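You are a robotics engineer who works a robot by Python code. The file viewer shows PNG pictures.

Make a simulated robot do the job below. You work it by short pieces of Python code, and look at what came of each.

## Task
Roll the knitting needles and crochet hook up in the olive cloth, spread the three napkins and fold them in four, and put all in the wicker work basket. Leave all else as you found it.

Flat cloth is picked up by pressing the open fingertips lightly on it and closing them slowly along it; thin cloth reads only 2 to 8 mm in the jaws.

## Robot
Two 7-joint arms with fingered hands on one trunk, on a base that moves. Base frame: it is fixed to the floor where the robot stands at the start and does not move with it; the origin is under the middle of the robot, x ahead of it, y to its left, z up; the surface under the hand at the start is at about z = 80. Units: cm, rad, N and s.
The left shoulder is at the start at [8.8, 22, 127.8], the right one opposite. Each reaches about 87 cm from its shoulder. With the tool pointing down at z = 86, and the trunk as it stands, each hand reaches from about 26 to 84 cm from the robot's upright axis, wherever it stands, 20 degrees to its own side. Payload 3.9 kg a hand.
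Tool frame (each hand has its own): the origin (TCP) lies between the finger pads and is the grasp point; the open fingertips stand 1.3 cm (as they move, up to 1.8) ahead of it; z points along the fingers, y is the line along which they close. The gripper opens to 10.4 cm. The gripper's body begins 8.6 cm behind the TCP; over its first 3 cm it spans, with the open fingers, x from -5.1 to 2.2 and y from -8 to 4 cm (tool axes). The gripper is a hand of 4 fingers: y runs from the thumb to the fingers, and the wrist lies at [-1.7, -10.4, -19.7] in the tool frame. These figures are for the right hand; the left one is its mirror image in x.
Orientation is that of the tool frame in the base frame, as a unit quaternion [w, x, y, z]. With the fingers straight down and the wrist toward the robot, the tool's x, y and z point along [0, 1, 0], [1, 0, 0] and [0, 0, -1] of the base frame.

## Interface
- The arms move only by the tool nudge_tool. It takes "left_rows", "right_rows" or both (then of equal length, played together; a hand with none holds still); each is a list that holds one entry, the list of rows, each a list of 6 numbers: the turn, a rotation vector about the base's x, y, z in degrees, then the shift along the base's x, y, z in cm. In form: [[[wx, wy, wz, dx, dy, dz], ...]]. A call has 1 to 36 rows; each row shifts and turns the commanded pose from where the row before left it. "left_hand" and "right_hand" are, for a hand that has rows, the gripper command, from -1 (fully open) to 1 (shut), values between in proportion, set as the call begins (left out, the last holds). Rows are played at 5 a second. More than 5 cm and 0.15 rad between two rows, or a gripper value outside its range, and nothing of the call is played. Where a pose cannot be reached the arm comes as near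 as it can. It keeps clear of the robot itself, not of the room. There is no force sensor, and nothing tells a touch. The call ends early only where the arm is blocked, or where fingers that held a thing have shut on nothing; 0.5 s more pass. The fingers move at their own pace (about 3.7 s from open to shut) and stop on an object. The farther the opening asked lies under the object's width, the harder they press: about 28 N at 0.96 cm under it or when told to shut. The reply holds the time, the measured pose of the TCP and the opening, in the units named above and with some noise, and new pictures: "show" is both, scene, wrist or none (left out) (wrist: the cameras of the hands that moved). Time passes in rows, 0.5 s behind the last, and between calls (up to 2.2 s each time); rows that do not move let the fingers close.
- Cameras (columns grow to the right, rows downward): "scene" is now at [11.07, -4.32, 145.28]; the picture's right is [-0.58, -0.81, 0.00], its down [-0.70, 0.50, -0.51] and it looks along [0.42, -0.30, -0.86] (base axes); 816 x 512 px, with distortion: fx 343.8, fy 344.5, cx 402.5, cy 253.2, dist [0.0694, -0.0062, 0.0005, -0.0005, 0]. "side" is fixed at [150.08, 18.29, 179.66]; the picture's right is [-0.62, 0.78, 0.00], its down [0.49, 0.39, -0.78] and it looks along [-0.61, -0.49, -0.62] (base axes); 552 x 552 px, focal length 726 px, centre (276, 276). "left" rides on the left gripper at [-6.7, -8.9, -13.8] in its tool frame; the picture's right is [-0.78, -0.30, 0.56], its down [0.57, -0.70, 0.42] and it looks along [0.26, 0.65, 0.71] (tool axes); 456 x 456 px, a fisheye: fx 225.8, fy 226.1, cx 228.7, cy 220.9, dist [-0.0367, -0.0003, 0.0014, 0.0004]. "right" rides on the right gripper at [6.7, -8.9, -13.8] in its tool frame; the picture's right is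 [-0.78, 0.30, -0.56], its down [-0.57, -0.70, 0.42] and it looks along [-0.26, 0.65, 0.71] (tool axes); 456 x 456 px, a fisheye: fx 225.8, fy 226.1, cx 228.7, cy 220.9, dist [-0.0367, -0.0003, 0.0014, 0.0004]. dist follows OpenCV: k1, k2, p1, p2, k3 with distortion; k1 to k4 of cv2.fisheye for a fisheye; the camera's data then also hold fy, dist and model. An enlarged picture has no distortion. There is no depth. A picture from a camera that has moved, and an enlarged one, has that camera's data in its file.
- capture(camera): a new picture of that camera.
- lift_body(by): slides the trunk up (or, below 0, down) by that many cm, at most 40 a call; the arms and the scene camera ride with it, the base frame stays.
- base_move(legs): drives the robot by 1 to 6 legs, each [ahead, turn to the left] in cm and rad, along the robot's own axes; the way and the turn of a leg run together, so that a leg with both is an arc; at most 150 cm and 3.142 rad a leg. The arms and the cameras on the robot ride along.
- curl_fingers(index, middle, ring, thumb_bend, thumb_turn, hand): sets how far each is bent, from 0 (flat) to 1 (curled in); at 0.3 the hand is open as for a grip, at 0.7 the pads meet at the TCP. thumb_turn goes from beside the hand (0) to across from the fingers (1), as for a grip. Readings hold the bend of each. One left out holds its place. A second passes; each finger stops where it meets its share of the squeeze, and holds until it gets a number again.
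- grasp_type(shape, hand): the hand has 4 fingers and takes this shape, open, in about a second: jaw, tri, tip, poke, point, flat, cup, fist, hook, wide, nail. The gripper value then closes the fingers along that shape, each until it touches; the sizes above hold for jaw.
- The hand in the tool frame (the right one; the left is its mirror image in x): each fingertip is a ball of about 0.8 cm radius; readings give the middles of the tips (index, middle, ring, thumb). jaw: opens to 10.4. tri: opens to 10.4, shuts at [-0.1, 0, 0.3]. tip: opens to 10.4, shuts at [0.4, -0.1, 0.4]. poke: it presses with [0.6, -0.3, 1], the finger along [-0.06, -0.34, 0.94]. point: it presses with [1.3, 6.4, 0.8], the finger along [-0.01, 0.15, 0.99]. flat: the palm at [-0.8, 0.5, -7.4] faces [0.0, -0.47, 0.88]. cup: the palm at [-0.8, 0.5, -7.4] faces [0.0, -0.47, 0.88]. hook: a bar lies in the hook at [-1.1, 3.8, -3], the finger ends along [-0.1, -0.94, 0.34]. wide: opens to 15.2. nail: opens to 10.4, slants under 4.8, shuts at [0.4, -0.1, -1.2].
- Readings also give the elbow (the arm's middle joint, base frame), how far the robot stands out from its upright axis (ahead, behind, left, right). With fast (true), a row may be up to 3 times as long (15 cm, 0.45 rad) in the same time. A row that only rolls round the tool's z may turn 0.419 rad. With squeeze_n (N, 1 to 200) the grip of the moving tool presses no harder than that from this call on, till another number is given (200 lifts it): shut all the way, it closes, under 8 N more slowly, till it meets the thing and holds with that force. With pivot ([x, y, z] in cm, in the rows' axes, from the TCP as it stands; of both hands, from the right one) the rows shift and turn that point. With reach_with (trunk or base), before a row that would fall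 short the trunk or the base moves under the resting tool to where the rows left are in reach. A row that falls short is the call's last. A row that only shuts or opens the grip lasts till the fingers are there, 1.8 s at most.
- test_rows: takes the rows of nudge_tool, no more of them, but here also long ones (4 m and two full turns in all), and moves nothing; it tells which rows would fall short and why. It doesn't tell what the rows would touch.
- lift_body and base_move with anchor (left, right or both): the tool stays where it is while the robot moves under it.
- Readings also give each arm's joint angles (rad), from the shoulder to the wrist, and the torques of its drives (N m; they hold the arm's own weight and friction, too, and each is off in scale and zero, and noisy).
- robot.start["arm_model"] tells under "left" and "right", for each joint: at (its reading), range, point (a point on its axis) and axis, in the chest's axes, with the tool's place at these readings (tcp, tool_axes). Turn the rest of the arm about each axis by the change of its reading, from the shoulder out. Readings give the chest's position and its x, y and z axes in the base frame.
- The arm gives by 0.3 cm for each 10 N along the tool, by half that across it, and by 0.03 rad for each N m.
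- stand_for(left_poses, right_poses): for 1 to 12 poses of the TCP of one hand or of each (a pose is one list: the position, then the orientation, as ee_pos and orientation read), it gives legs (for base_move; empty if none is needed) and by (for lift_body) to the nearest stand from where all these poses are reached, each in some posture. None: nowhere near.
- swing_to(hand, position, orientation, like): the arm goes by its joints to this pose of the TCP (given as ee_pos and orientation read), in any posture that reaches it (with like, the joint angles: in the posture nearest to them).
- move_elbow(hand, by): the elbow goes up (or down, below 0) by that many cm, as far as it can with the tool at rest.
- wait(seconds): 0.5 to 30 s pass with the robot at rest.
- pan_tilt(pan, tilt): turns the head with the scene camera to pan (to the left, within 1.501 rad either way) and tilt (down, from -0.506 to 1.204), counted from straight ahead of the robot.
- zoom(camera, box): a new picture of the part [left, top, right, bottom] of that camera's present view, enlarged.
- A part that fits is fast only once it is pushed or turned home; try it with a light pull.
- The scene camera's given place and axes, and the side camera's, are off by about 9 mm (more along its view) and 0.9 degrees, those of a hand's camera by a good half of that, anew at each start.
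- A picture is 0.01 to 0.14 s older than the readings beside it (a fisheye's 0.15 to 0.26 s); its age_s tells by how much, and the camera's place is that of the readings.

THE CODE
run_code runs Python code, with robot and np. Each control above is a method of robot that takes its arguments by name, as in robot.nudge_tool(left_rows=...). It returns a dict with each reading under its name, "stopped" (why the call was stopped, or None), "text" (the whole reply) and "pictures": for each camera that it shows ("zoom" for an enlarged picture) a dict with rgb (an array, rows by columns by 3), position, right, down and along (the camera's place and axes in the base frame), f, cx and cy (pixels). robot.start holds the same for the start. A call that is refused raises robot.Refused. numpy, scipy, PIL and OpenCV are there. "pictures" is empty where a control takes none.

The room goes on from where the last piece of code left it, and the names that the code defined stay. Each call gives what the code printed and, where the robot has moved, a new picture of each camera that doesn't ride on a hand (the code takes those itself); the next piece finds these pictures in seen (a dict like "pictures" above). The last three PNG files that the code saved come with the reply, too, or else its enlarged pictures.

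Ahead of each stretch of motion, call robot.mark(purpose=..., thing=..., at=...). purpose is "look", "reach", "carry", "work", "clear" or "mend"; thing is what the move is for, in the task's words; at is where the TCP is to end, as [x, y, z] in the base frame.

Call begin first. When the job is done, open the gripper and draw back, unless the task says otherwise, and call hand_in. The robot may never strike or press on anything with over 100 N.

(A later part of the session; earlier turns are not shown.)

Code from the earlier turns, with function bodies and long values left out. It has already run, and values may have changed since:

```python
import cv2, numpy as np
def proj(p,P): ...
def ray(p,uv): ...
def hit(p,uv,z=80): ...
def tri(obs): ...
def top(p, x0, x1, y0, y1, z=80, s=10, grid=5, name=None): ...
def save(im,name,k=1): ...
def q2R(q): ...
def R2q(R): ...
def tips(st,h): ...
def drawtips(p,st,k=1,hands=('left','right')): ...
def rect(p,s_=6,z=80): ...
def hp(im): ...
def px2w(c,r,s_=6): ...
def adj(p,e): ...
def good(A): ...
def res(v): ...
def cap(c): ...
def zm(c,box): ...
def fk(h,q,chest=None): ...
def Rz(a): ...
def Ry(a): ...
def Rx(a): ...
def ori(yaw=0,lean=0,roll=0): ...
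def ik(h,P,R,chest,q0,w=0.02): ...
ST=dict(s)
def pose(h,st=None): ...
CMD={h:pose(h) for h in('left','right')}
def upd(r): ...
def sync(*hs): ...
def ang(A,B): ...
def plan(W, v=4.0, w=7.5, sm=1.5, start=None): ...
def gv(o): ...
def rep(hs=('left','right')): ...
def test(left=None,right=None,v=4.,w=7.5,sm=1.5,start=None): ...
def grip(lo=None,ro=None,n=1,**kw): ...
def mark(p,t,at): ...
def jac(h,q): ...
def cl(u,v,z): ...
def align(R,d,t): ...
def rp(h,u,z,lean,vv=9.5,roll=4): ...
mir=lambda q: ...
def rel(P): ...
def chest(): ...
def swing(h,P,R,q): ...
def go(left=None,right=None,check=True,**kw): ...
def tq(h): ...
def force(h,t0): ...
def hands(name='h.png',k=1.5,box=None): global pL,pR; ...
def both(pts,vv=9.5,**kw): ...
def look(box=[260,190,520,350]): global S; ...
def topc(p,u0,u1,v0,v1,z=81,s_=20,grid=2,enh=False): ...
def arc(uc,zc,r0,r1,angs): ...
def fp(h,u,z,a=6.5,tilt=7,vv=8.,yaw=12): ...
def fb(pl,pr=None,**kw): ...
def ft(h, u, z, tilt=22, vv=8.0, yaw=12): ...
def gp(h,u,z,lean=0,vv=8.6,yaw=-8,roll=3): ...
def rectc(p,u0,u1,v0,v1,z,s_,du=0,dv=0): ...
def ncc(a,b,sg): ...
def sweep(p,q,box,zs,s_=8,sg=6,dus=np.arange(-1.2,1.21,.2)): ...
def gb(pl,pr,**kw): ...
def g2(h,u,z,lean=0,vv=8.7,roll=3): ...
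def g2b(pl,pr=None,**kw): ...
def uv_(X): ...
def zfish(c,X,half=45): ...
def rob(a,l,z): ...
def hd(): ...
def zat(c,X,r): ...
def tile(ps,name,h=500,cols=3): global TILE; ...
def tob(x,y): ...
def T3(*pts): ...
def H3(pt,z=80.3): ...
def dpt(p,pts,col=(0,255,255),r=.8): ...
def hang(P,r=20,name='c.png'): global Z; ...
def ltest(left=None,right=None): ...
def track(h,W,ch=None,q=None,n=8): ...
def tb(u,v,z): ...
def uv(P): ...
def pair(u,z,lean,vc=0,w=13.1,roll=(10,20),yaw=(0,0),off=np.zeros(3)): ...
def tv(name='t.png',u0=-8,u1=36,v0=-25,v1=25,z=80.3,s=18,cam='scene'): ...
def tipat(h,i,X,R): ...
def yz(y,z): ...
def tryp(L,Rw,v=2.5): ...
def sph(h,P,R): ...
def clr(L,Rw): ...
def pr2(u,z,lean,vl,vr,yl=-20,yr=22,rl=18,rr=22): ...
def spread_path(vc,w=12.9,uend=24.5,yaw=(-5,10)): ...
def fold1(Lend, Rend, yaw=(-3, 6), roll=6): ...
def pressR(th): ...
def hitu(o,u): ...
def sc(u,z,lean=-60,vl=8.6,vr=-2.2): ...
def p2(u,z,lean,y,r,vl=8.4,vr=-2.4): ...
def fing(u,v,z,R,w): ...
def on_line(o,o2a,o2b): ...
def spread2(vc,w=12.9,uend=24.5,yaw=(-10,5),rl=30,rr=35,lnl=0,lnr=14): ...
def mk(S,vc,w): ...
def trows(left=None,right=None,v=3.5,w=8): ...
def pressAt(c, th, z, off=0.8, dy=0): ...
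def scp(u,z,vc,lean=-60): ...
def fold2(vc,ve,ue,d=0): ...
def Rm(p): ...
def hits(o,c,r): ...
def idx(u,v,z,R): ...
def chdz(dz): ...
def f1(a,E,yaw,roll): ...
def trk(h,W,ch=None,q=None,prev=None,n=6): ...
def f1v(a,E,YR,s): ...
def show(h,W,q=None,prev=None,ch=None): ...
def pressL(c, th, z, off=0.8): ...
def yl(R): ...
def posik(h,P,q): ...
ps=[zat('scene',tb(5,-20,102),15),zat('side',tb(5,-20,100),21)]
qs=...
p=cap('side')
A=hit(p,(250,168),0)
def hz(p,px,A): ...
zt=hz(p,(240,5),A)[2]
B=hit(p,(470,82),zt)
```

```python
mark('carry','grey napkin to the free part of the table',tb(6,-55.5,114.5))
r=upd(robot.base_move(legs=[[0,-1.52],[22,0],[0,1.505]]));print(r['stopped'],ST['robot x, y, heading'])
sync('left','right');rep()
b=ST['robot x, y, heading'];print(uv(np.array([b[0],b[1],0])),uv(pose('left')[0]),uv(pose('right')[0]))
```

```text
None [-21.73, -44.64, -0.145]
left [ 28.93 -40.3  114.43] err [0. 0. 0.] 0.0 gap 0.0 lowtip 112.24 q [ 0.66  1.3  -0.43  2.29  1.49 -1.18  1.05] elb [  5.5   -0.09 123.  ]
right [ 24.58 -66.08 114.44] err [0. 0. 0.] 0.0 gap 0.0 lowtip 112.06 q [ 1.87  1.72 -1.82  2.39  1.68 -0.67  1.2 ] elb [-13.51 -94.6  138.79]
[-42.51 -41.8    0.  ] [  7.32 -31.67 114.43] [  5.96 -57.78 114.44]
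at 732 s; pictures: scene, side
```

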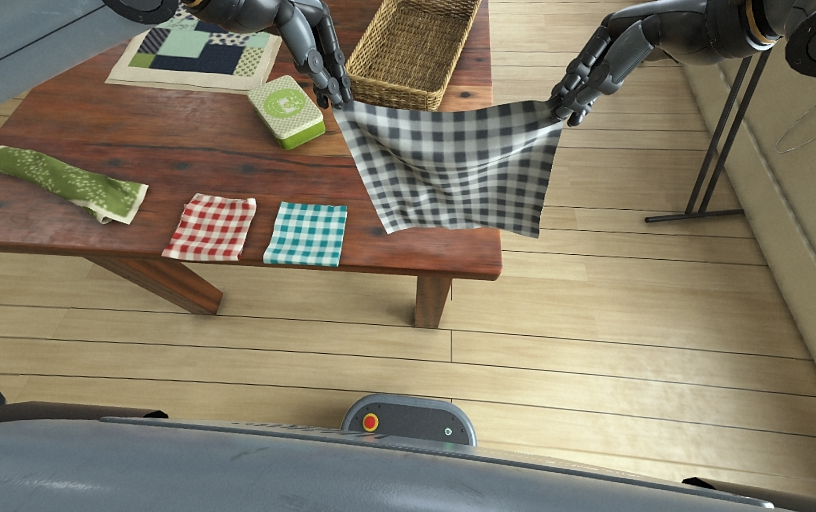

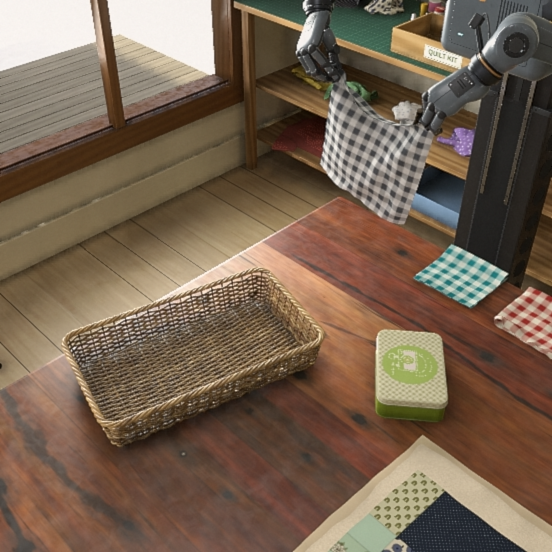

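```python
tv('t.png',-8,36,-64,-8,80.3,16)
vc=-43.4
def mk2(S,vl,vr):
    L=[(tb(u,vl,z),ori(-6.6+l[0],l[1],-l[2])) for u,z,du,dz,l,r in S];Rw=[(tb(u-du,vr,z-dz),ori(-6.6+r[0],r[1],r[2])) for u,z,du,dz,l,r in S];return L,Rw
S=[(1.5,114.5,0,2.2,(-10,10,28),(4,16,34)),(-3,111,0,2.6,(-10,14,26),(5,26,26)),(-3,103,0,2.6,(-10,10,24),(5,26,22)),(8,89.5,1.9,1.7,(-9,0,14),(5,8,14)),(17.5,85.5,2.5,.6,(-8,-6,10),(5,0,8)),(26,82.8,2.6,0,(-8,-5,7),(5,-5,6))]
L2,R2=mk2(S,vc+13.8,vc-13.2)
show('left',L2);show('right',R2);print(trows(L2,R2,v=[3,3,2.8,2.5,2,1.2]))
```

```text
[ 0.32  0.82 -0.02  2.49  1.21 -1.7   1.06] q6min 1.1 e 0.24
[ 0.28  0.52 -0.03  2.49  1.08 -1.99  0.96] q6min 1.99 e 2.49
[-0.06 -0.38 -0.14  2.49 -0.01 -1.99  0.05] q6min 1.99 e 2.54
[-0.07 -0.28 -0.09  2.05  0.01 -1.38 -0.08] q6min 1.38 e 0.0
[ 0.14 -0.21 -0.01  1.69  0.01 -1.08 -0.06] q6min 1.08 e 0.0
[ 0.44 -0.11  0.06  1.24  0.02 -0.92  0.01] q6min 0.92 e 0.0
[ 1.84  1.78 -1.84  2.49  1.72 -0.66  1.18] q6min 0.66 e 0.0
[ 2.48  1.54 -2.55  2.49  1.86 -0.62  1.13] q6min 0.62 e 0.04
[ 2.2   1.38 -2.55  2.47  1.42 -0.44  1.4 ] q6min 0.44 e 0.04
[ 1.43  1.19 -2.15  2.08  0.32 -0.5   2.  ] q6min 0.42 e 0.01
[ 1.34  0.99 -2.07  1.76  0.24 -0.51  2.02] q6min 0.5 e 0.0
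[ 1.27  0.79 -2.01  1.38  0.23 -0.4   2.  ] q6min 0.4 e 0.0
left hand would fall short: row 4, 5 (row 4: joint 4, 6 at its end (1 is at the shoulder); short by 2.0 cm and 0.017 rad; another posture of the arm reaches the last pose; with reach_with the robot looks for a place from which the rows are in reach)
at 733 s; pictures: scene, side, t.png
```

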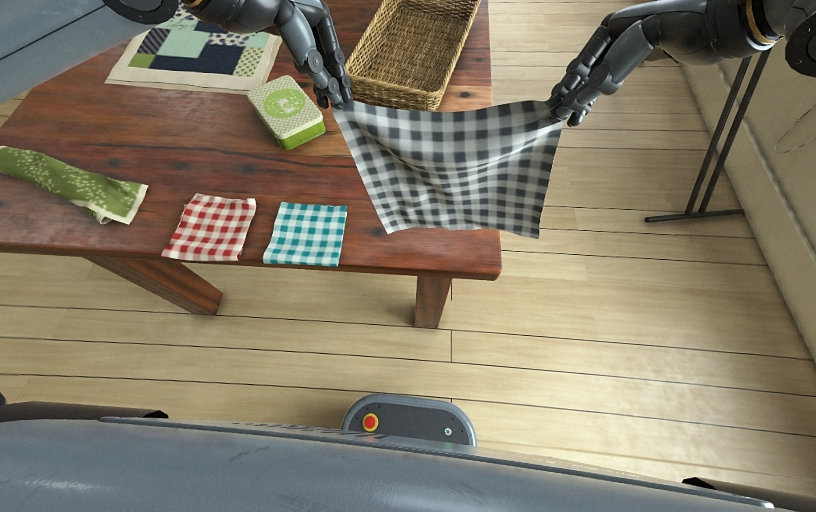

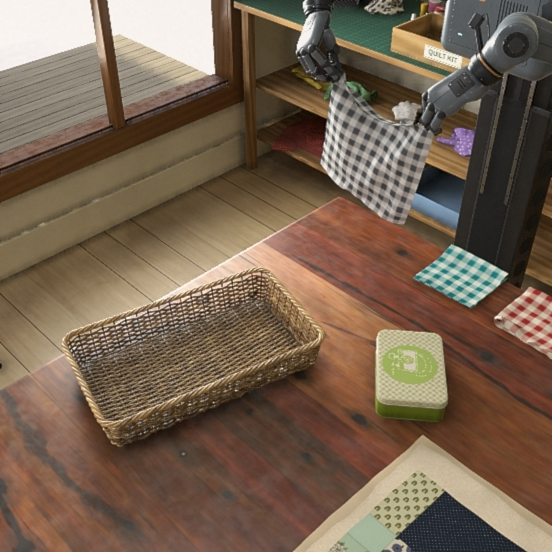

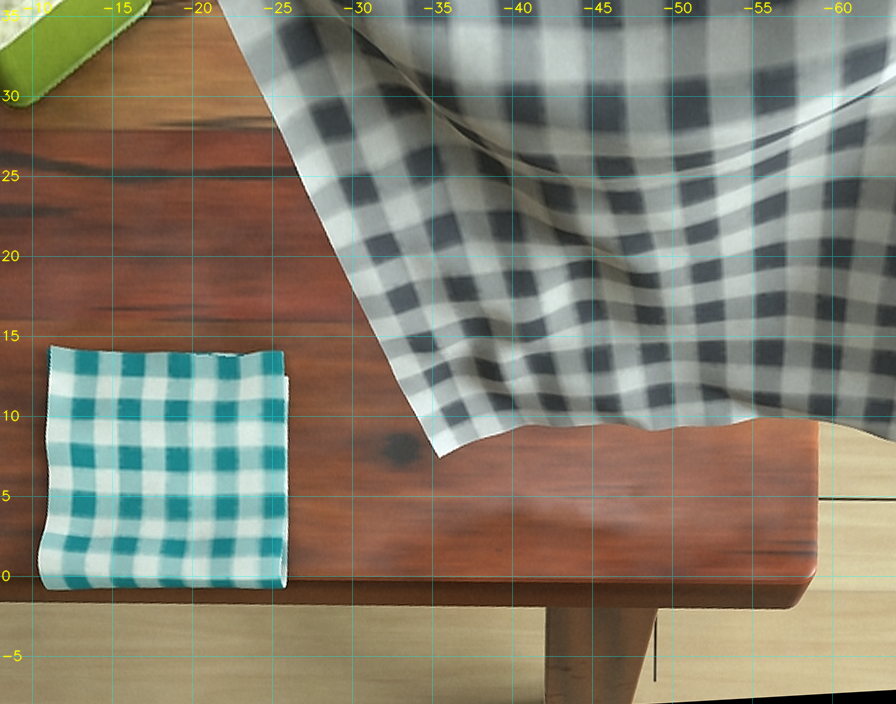

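```python
S=[(3,114,0,2.2,(-12,18,30),(4,18,34)),(-1.3,110,0,2.6,(-12,25,28),(5,26,27)),(-1.3,103,0,2.6,(-11,22,25),(5,24,22)),(8,89.5,1.9,1.7,(-9,6,14),(5,8,14)),(17.5,85.5,2.5,.6,(-8,-3,10),(5,0,8)),(25.5,82.8,2.6,0,(-8,-5,7),(5,-5,6))]
L2,R2=mk2(S,vc+13.8,vc-13.2)
show('left',L2);show('right',R2);print(trows(L2,R2,v=[3,3,2.8,2.5,2,1.2]))
```

```text
[ 0.55  1.42 -0.31  2.37  1.65 -1.22  1.11] q6min 1.19 e 0.0
[ 0.48  1.45 -0.34  2.46  1.66 -1.24  1.15] q6min 1.22 e 0.0
[ 0.38  1.41 -0.51  2.48  1.34 -1.13  1.16] q6min 1.13 e 0.0
[ 0.37  1.06 -0.88  2.13  0.59 -0.96  1.11] q6min 0.96 e 0.0
[ 0.47  0.85 -0.94  1.76  0.39 -0.8   1.06] q6min 0.8 e 0.0
[ 0.64  0.67 -0.99  1.36  0.43 -0.68  0.96] q6min 0.68 e 0.0
[ 1.84  1.71 -1.83  2.41  1.78 -0.67  1.14] q6min 0.67 e 0.0
[ 1.82  1.66 -1.88  2.47  1.73 -0.78  1.18] q6min 0.69 e 0.0
[ 1.68  1.54 -1.98  2.45  1.35 -0.68  1.34] q6min 0.68 e 0.0
[ 1.22  1.24 -1.9   2.1   0.43 -0.59  1.78] q6min 0.59 e 0.0
[ 1.17  1.02 -1.85  1.78  0.32 -0.58  1.79] q6min 0.58 e 0.0
[ 1.14  0.83 -1.81  1.42  0.3  -0.48  1.77] q6min 0.48 e 0.0
every row is in reach
at 733 s; pictures: scene, side
```

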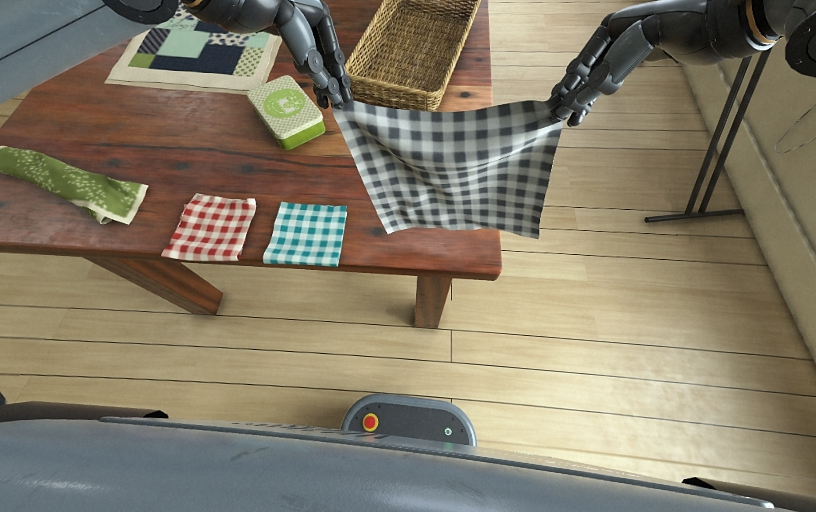

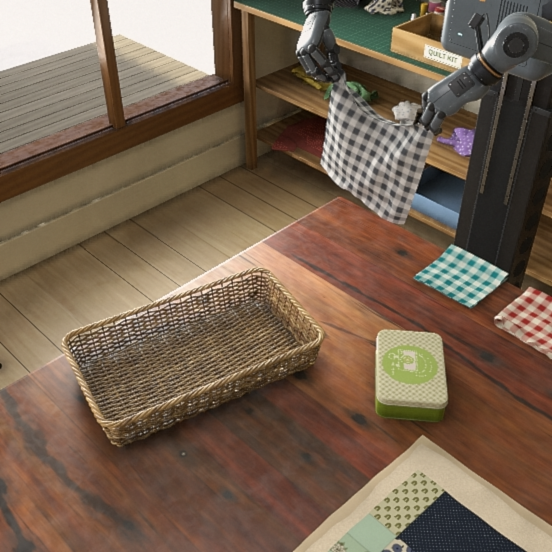

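```python
mark('work','grey napkin: spread it',R2[-1][0])
go(L2[:3],R2[:3],v=[3,3,2.8],post=1)
ps=[zat('scene',tb(-2,vc,90),16),cap('left'),cap('right')]
tile(ps,'a.png',560,2)
```

```text
left [ 20.57 -37.25 102.99] err [-0.04  0.   -0.01] 0.2 gap 0.0 lowtip 101.01 q [ 0.38  1.41 -0.5   2.48  1.35 -1.13  1.15] elb [  0.69   2.38 122.5 ]
right [ 17.48 -64.02 100.36] err [-0.02  0.06 -0.04] 0.1 gap 0.0 lowtip 98.5 q [ 1.69  1.54 -1.99  2.45  1.35 -0.68  1.34] elb [ -8.2  -94.21 136.79]
at 736 s; pictures: scene, side, a.png
```

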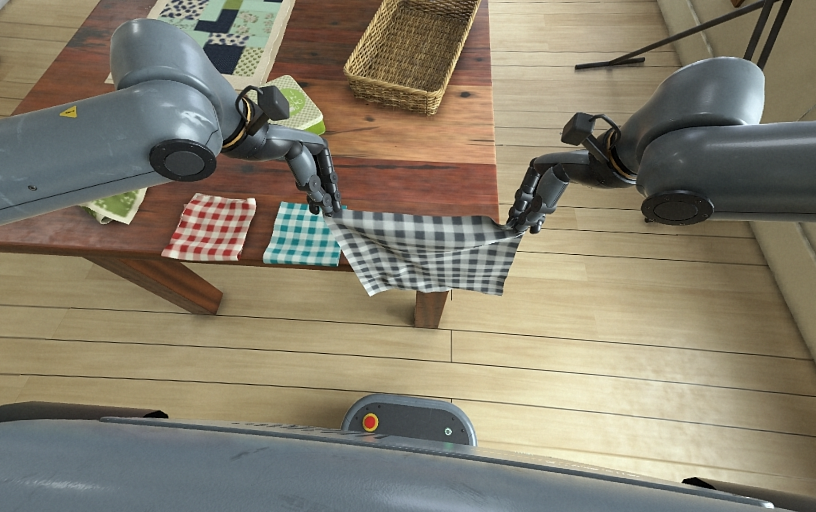

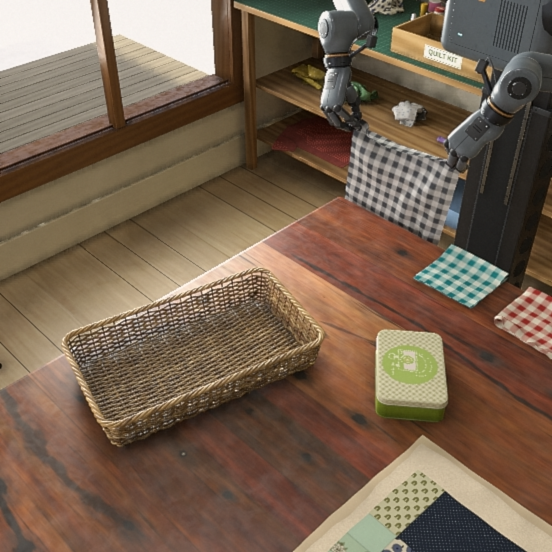

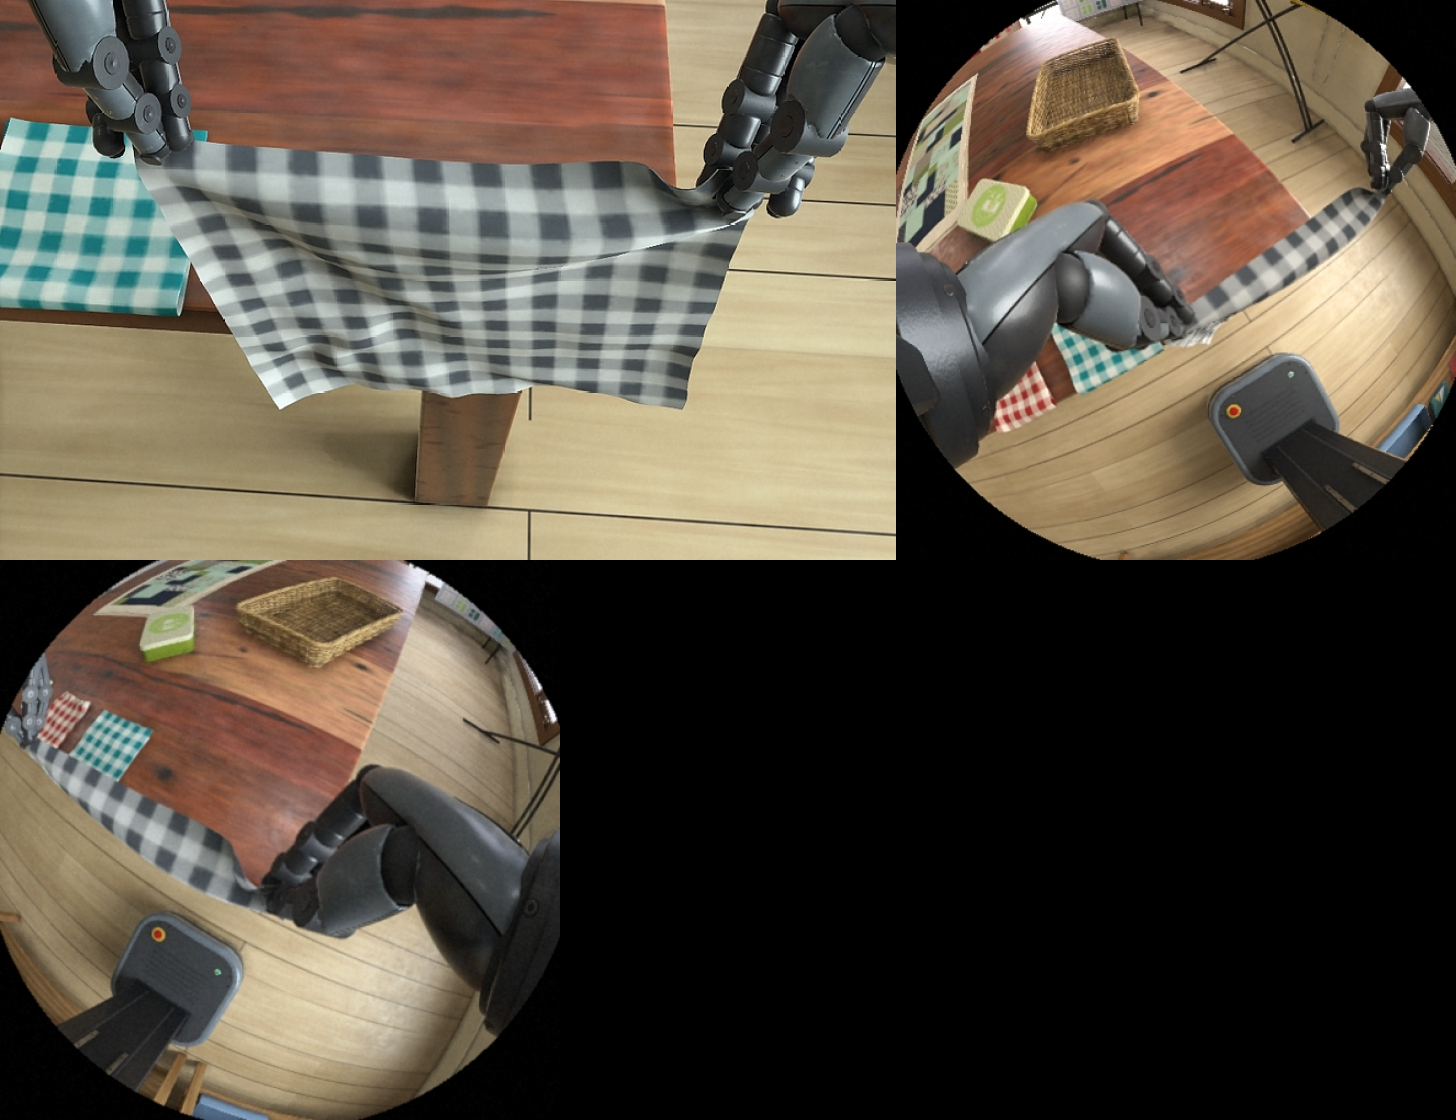

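```python
go(L2[3:],R2[3:],v=[2.5,2,1.2],post=2)
tv('t.png',-8,34,-64,-20,80.3,20)
tile([cap('left'),cap('right'),zat('side',tb(12,vc,82),20)],'a.png',500,3)
```

```text
left [ 47.19 -40.37  82.73] err [-0.04 -0.04 -0.07] 0.4 gap 0.0 lowtip 81.24 q [ 0.64  0.67 -0.99  1.36  0.43 -0.69  0.95] elb [  9.32 -12.9  109.  ]
right [ 41.53 -66.79  82.75] err [-0.01  0.07 -0.05] 0.2 gap 0.0 lowtip 81.41 q [ 1.16  0.82 -1.84  1.42  0.29 -0.47  1.8 ] elb [  4.89 -85.89 120.51]
at 742 s; pictures: scene, side, t.png, a.png
```

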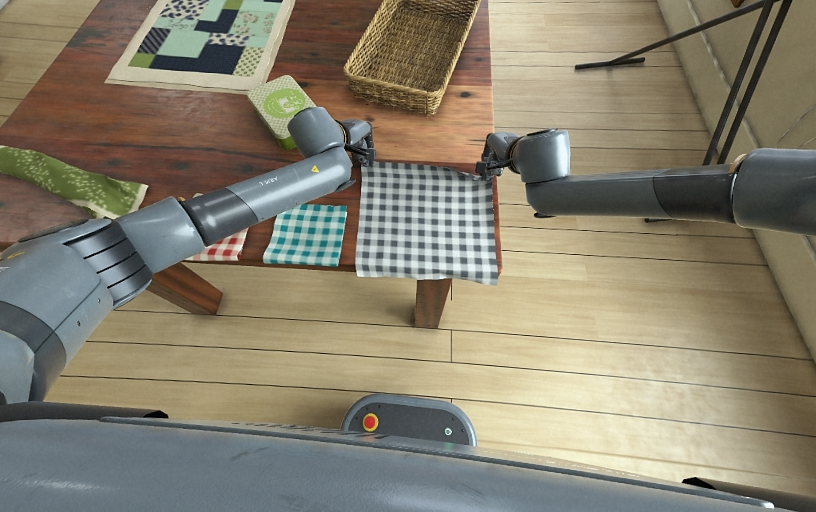

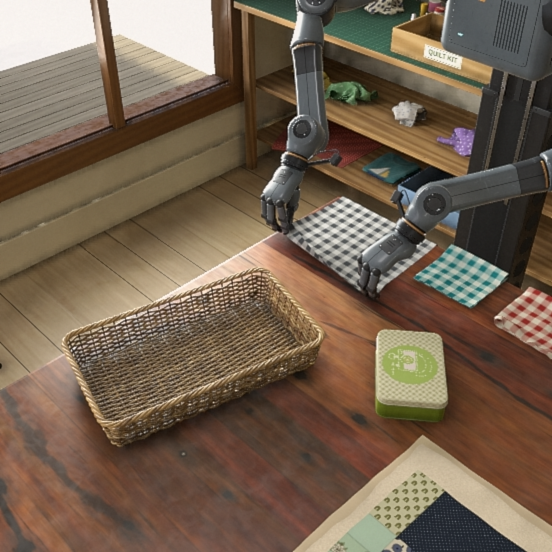

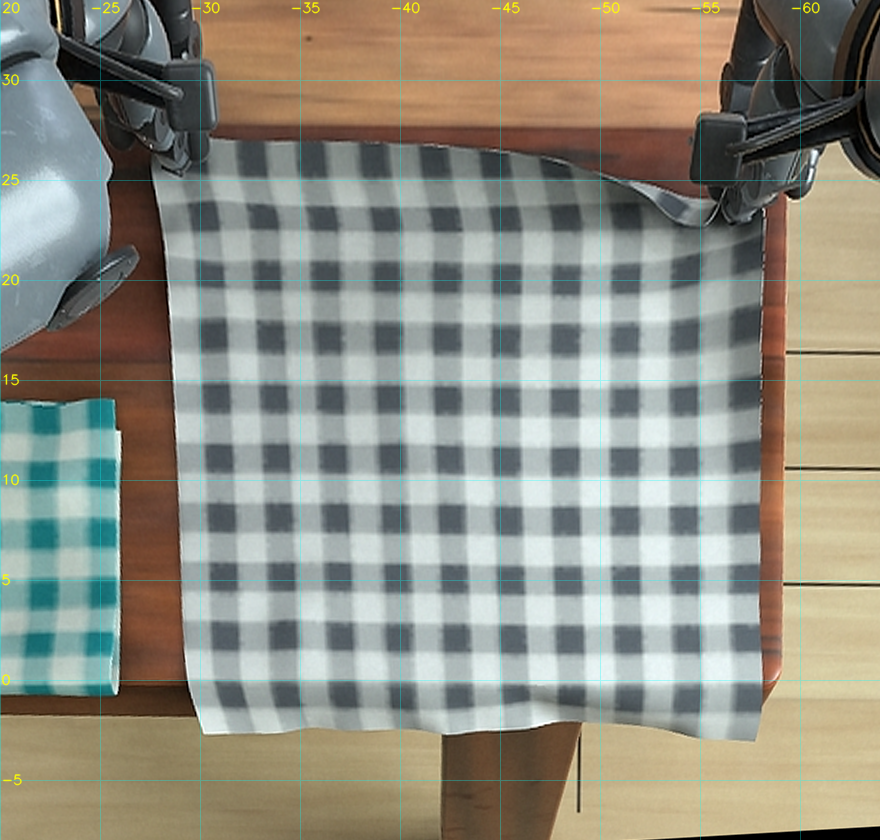

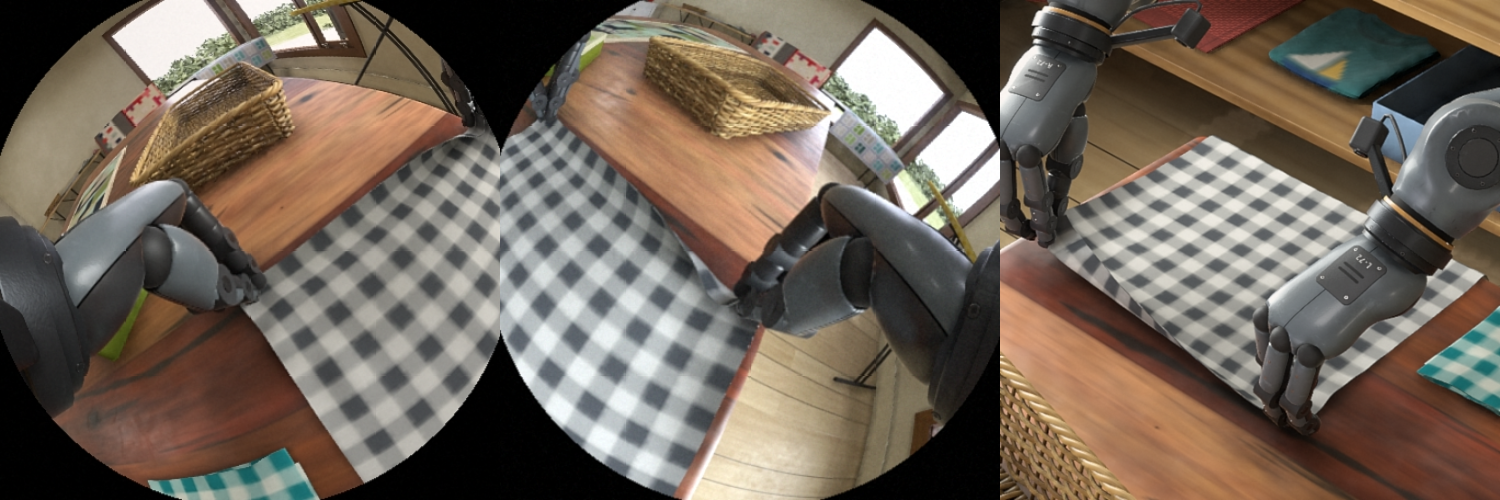

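```python
go([(tb(26.7,vc+13.8,82.05),None)],[(tb(24.1,vc-13.2,81.95),None)],v=.7,post=5)
tv('t.png',-8,34,-64,-20,80.3,20)
```

```text
left [ 48.39 -40.54  82.21] err [-0.03 -0.07  0.16] 0.3 gap 0.0 lowtip 80.68 q [ 0.67  0.63 -1.    1.29  0.45 -0.66  0.93] elb [ 10.01 -13.98 108.99]
right [ 42.65 -66.96  81.96] err [-0.08  0.03  0.01] 0.3 gap 0.0 lowtip 80.62 q [ 1.15  0.78 -1.84  1.35  0.31 -0.44  1.78] elb [  5.4  -85.01 119.8 ]
at 744 s; pictures: scene, side, t.png
```

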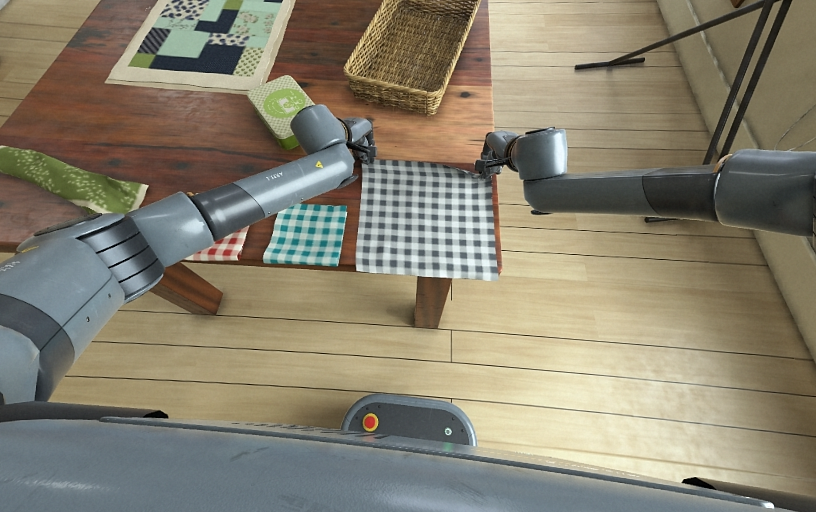

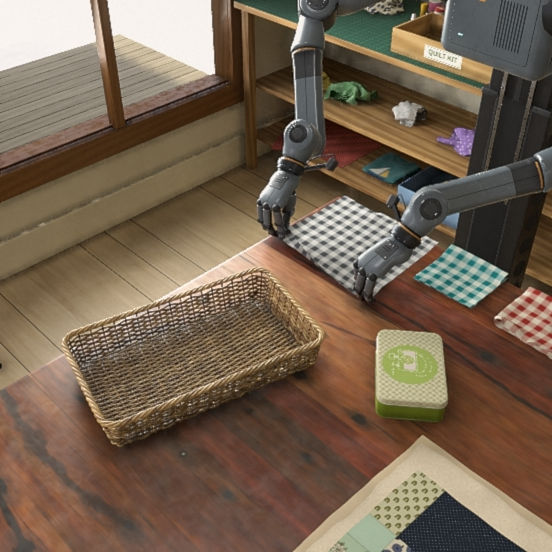

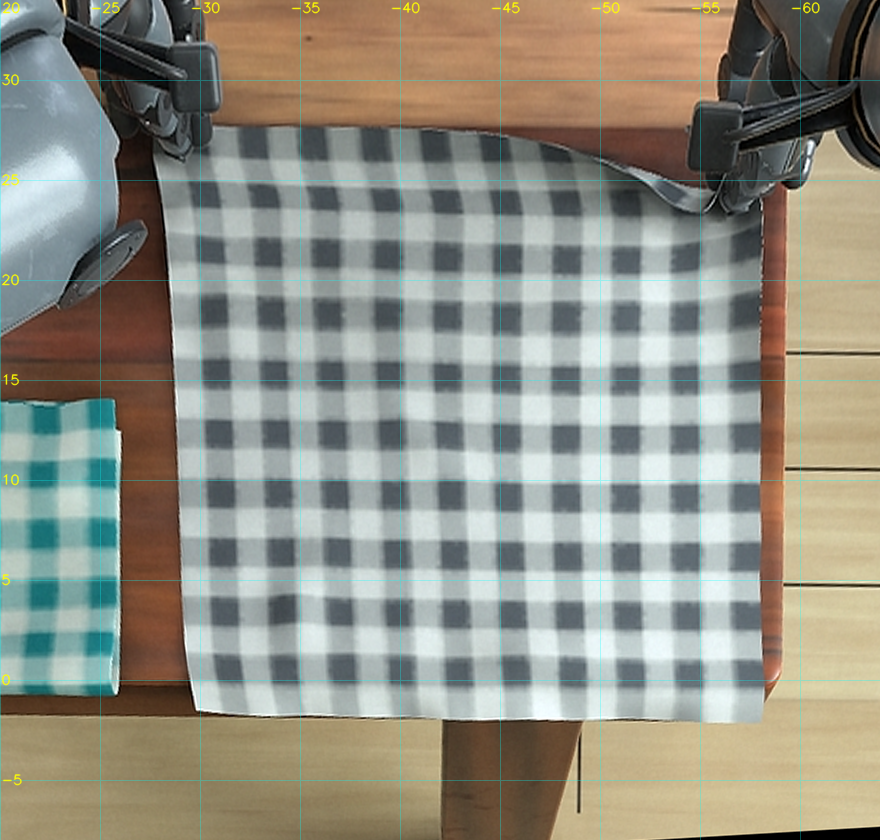

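```python
Le,Re=(-1.3,-30.2),(0.5,-56.9)
LF,RF=fold1(Le,Re,yaw=(-6,2))
LF.append((tb(*Le,82.7),ori(-6.6-6,-53,-6)));RF.append((tb(*Re,82.7),ori(-6.6+2,-53,6)))
show('left',LF);show('right',RF)
t=trows(LF,RF,v=[2,2.5,2.5,2.5,2,1.5,1],w=6);print(t)
```

```text
[ 0.64  0.72 -0.95  1.5   0.41 -0.81  1.  ] q6min 0.68 e 0.0
[ 0.44  0.82 -0.88  1.8   0.12 -0.84  1.16] q6min 0.82 e 0.0
[ 0.14  0.85 -0.8   2.03 -0.3  -0.8   1.32] q6min 0.8 e 0.0
[-0.17  0.78 -0.74  2.04 -0.86 -0.64  1.57] q6min 0.64 e 0.0
[-0.31  0.77 -0.73  1.92 -1.44 -0.59  2.05] q6min 0.56 e 0.0
[-0.29  0.79 -0.79  1.82 -1.66 -0.68  2.29] q6min 0.6 e 0.0
[-0.24  0.78 -0.88  1.68 -1.9  -0.88  2.52] q6min 0.72 e 0.0
[ 1.23  0.89 -1.84  1.56  0.36 -0.56  1.8 ] q6min 0.45 e 0.0
[ 1.13  1.06 -1.76  1.82  0.02 -0.72  1.96] q6min 0.59 e 0.0
[ 0.98  1.18 -1.73  2.02 -0.36 -0.9   2.13] q6min 0.75 e 0.0
[ 0.82  1.18 -1.78  2.05 -0.73 -1.08  2.28] q6min 0.93 e 0.0
[ 0.7   1.1  -1.83  1.93 -0.98 -1.23  2.4 ] q6min 1.11 e 0.0
[ 0.64  1.02 -1.86  1.82 -1.09 -1.31  2.47] q6min 1.25 e 0.0
[ 0.58  0.92 -1.87  1.65 -1.23 -1.46  2.55] q6min 1.34 e 0.0
every row is in reach
at 744 s; pictures: scene, side
```

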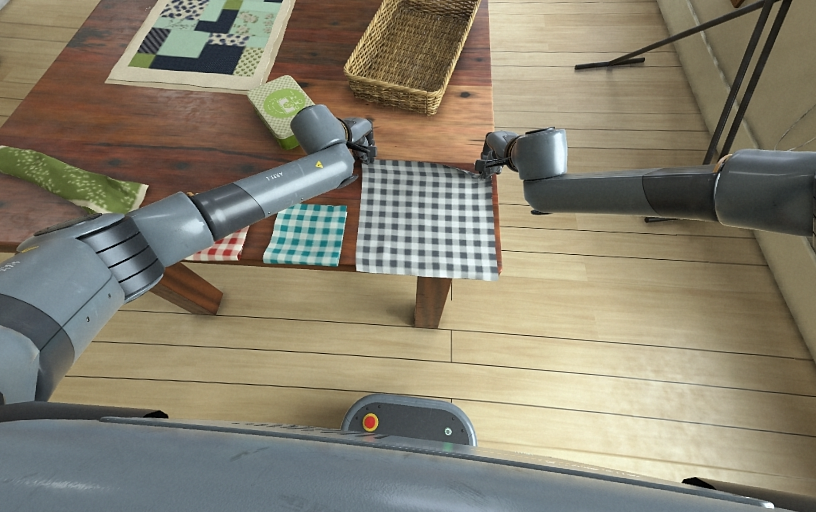

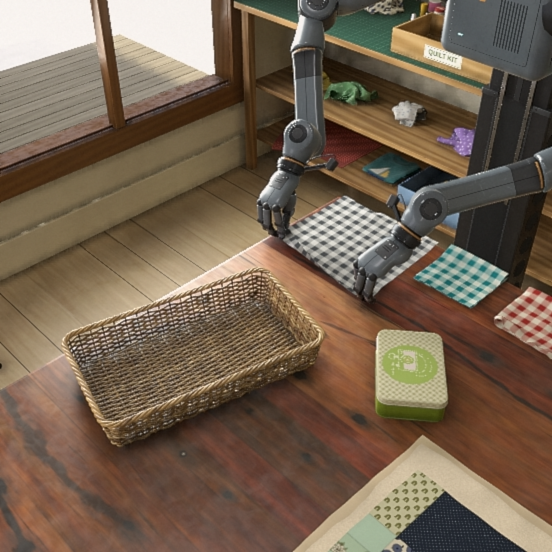

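```python
mark('work','grey napkin: first fold',RF[-1][0])
go(LF,RF,v=[2,2.5,2.5,2.5,2,1.5,1],w=6,post=1)
tv('t.png',-10,24,-64,-20,80.8,20)
tile([cap('left'),cap('right'),zat('side',tb(6,vc,82),18)],'a.png',500,3)
```

```text
left [ 20.54 -37.86  82.72] err [ 0.   -0.01  0.02] 0.1 gap 0.0 lowtip 81.47 q [-0.26  0.77 -0.86  1.68 -1.92 -0.87  2.53] elb [-14.4   -4.68 104.71]
right [ 19.13 -64.51  82.68] err [-0.13  0.07 -0.02] 0.2 gap 0.0 lowtip 81.07 q [ 0.56  0.92 -1.86  1.66 -1.24 -1.45  2.54] elb [ -7.81 -89.9  110.51]
at 748 s; pictures: scene, side, t.png, a.png
```

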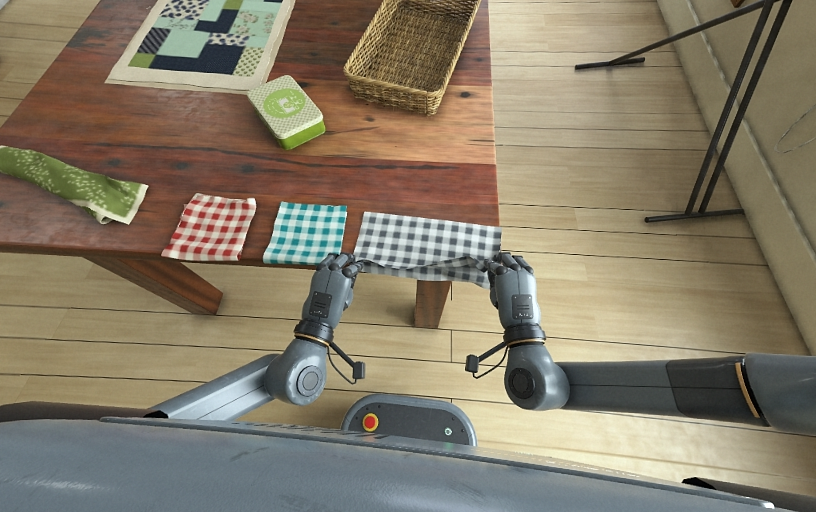

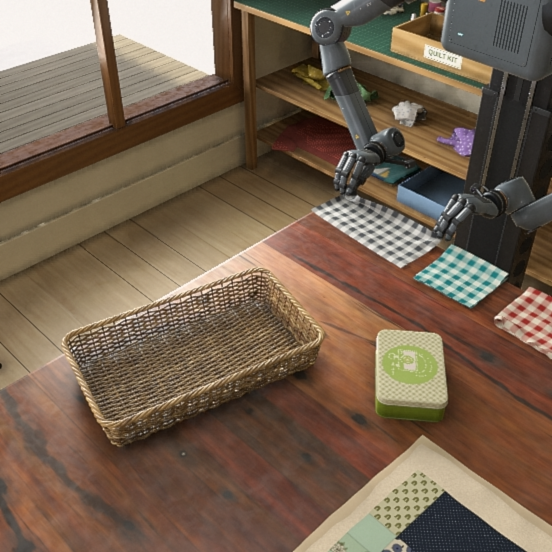

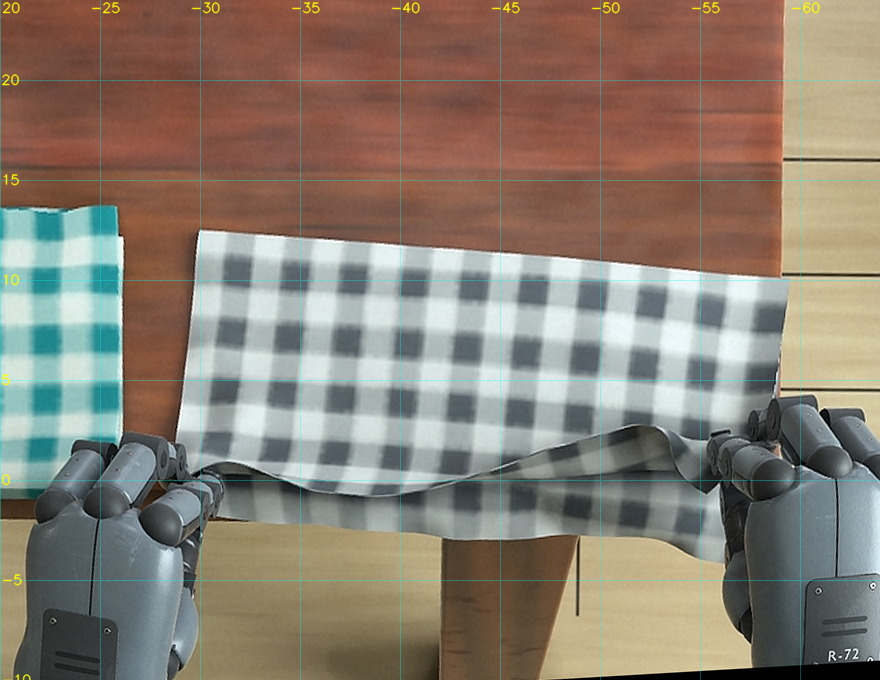

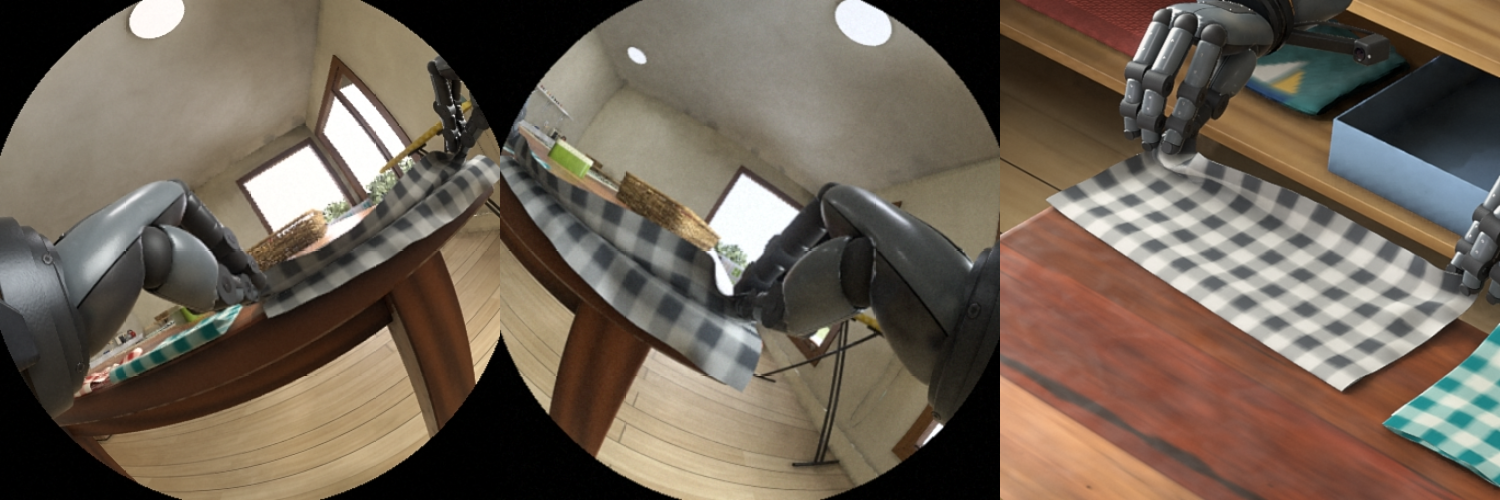

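```python
mark('clear','grey napkin',tb(-7.5,-58,84))
go([(tb(-3.5,-30,83),None),(tb(-7,-29.6,84),None)],[(tb(-3,-57.3,83),None),(tb(-8,-58,84),None)],lo=2.1,ro=2.1,v=[1,1.6],pre=4,post=1)
tv('t.png',-10,24,-64,-20,80.8,20)
tile([cap('left'),cap('right'),zat('side',tb(6,vc,82),18)],'a.png',500,3)
```

```text
left [ 14.99 -36.56  84.02] err [0.05 0.04 0.02] 0.3 gap 2.25 lowtip 81.52 q [-0.39  0.84 -0.87  1.79 -1.97 -0.94  2.52] elb [-17.62  -2.91 107.1 ]
right [ 10.61 -64.61  83.93] err [-0.08  0.09 -0.07] 0.2 gap 2.19 lowtip 81.41 q [ 0.47  1.   -1.94  1.79 -1.35 -1.59  2.49] elb [-11.22 -91.32 111.02]
at 752 s; pictures: scene, side, t.png, a.png
```

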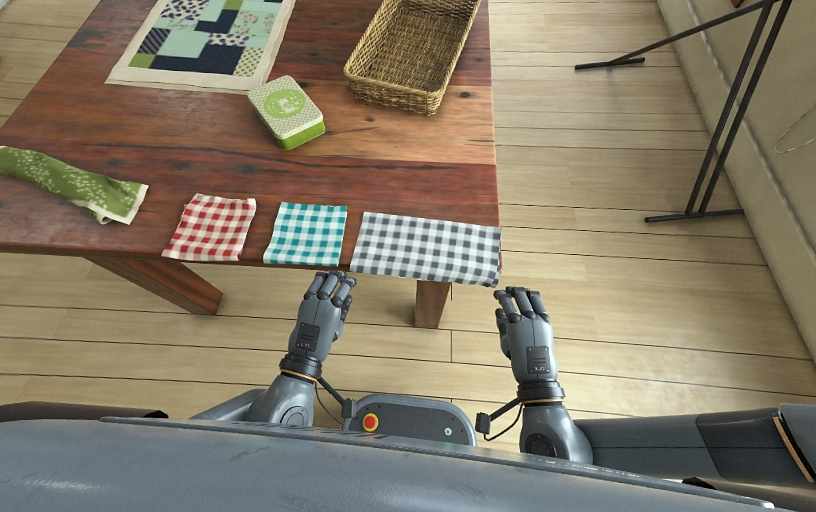

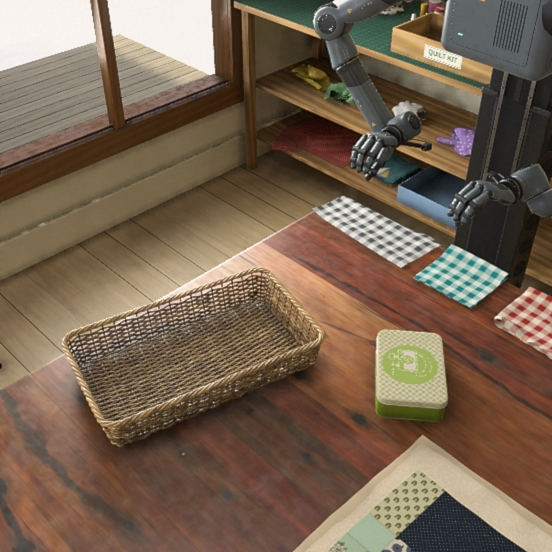

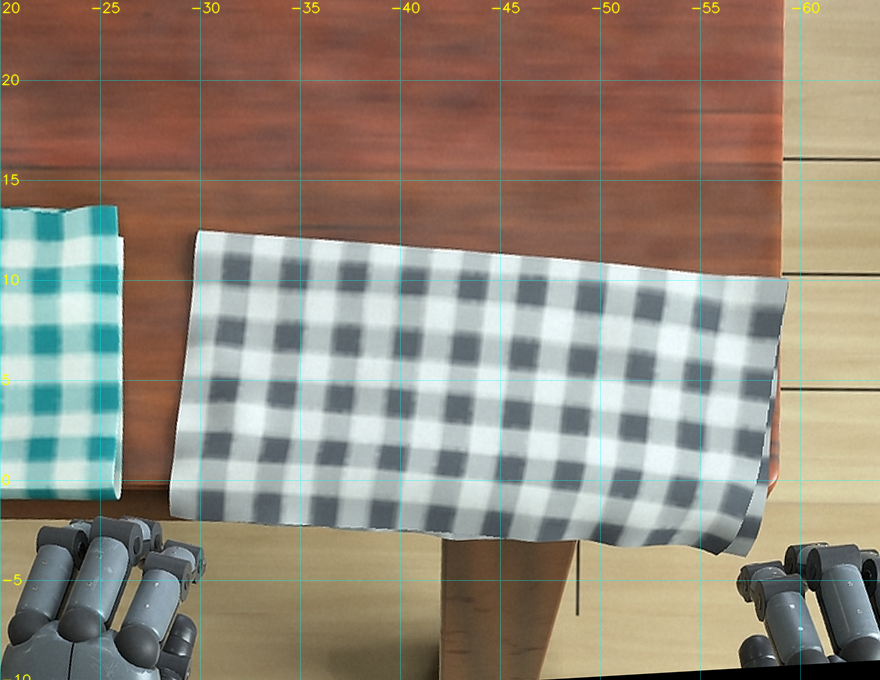

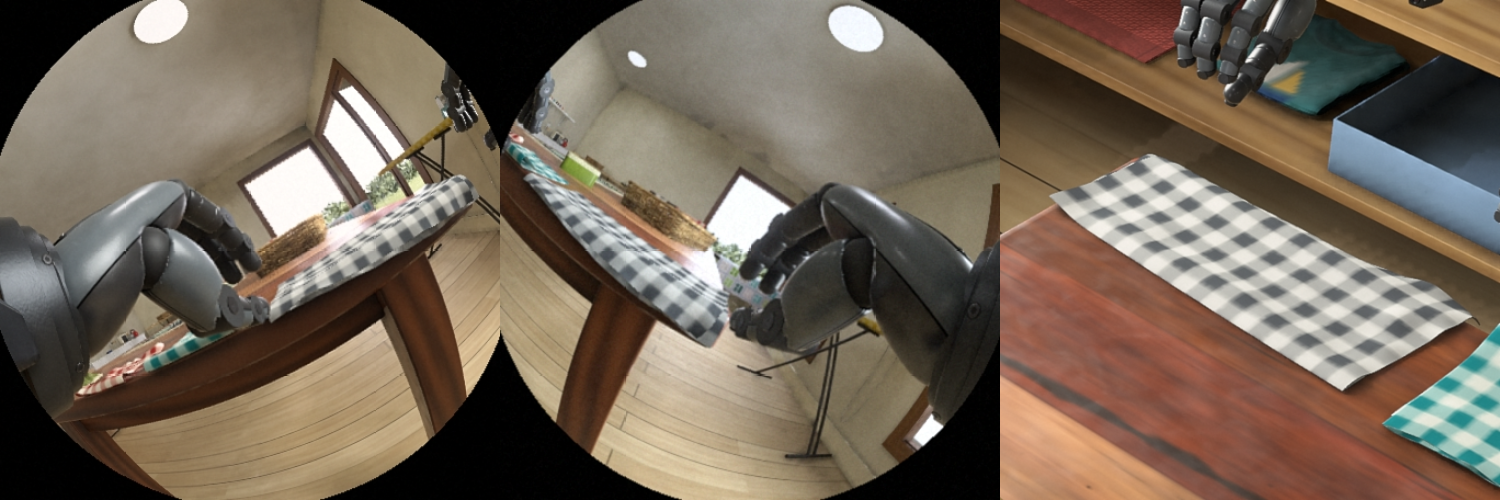

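```python
c0=(4.05,-43.8)
A=[(tb(-6,-56,89),ori(2,-35,8)),(tb(-1,-50,90),ori(35,-10,6)),pressAt(c0,85.3,86),pressAt(c0,85.3,82.2)]
TH=[((9.5,-43.9),77),((12.6,-44),58),((13.6,-43.6),35),((13.3,-42.8),14),((12.5,-42),-6)]
B=[pressAt(c,th,80.95) for c,th in TH]
show('right',A+B);print(trows(None,A,v=3,w=7.5))
print([round(min(np.linalg.norm(p-q)-r1-r2 for p,r1 in sph('left',*CMD['left']) for q,r2 in sph('right',*b)),1) for b in A+B])
```

```text
[ 0.68  1.28 -1.96  2.19 -1.13 -1.19  2.39] q6min 1.19 e 0.0
[ 1.29  1.25 -2.1   2.16 -0.5  -0.36  2.01] q6min 0.36 e 0.0
[ 1.38  0.81 -2.    1.54 -0.49  0.4   1.71] q6min 0.02 e 0.0
[ 1.28  0.75 -1.98  1.44 -0.48  0.4   1.64] q6min 0.4 e 0.0
[ 1.24  0.66 -1.95  1.25 -0.4   0.41  1.67] q6min 0.4 e 0.0
[ 1.29  0.66 -2.03  1.29 -0.33  0.16  1.91] q6min 0.16 e 0.0
[ 1.44  0.6  -2.24  1.45 -0.11 -0.22  2.18] q6min 0.03 e 0.0
[ 1.53  0.51 -2.31  1.59  0.22 -0.57  2.31] q6min 0.28 e 0.0
[ 1.54  0.42 -2.26  1.65  0.5  -0.86  2.42] q6min 0.62 e 0.0
every row is in reach
r
[np.float64(18.3), np.float64(20.8), np.float64(17.3), np.float64(16.9), np.float64(21.3), np.float64(21.2), np.float64(17.7), np.float64(14.5), np.float64(12.8)]
at 752 s; pictures: scene, side
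```

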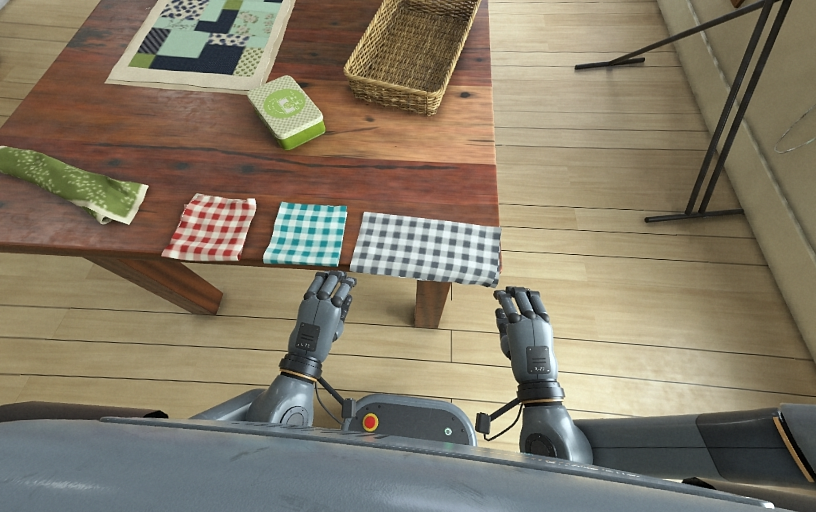

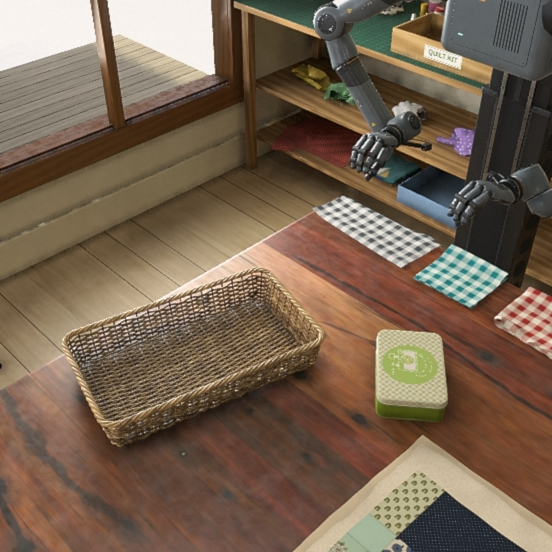

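```python
Pp=pressAt(c0,85.3,80.95)
mark('reach','grey napkin, to turn it',Pp[0])
go(right=A+[Pp],ro=10.4,v=[3,3,3,1.6,.5],w=7.5,post=1)
print(tips(ST,'right').round(2))
tile([cap('right'),zat('side',tb(6,vc,82),14),zat('scene',tb(6,vc,82),12)],'a.png',480,3)
```

```text
right [ 25.04 -51.96  81.36] err [-0.03  0.17  0.41] 0.5 gap 9.54 lowtip 80.28 q [ 1.26  0.73 -1.98  1.43 -0.45  0.39  1.61] elb [  7.09 -83.5  121.69]
[[ 24.92 -46.44  81.15]
 [ 27.26 -46.29  81.23]
 [ 29.71 -46.81  81.25]
 [ 23.8  -57.96  81.08]]
at 757 s; pictures: scene, side, a.png
```

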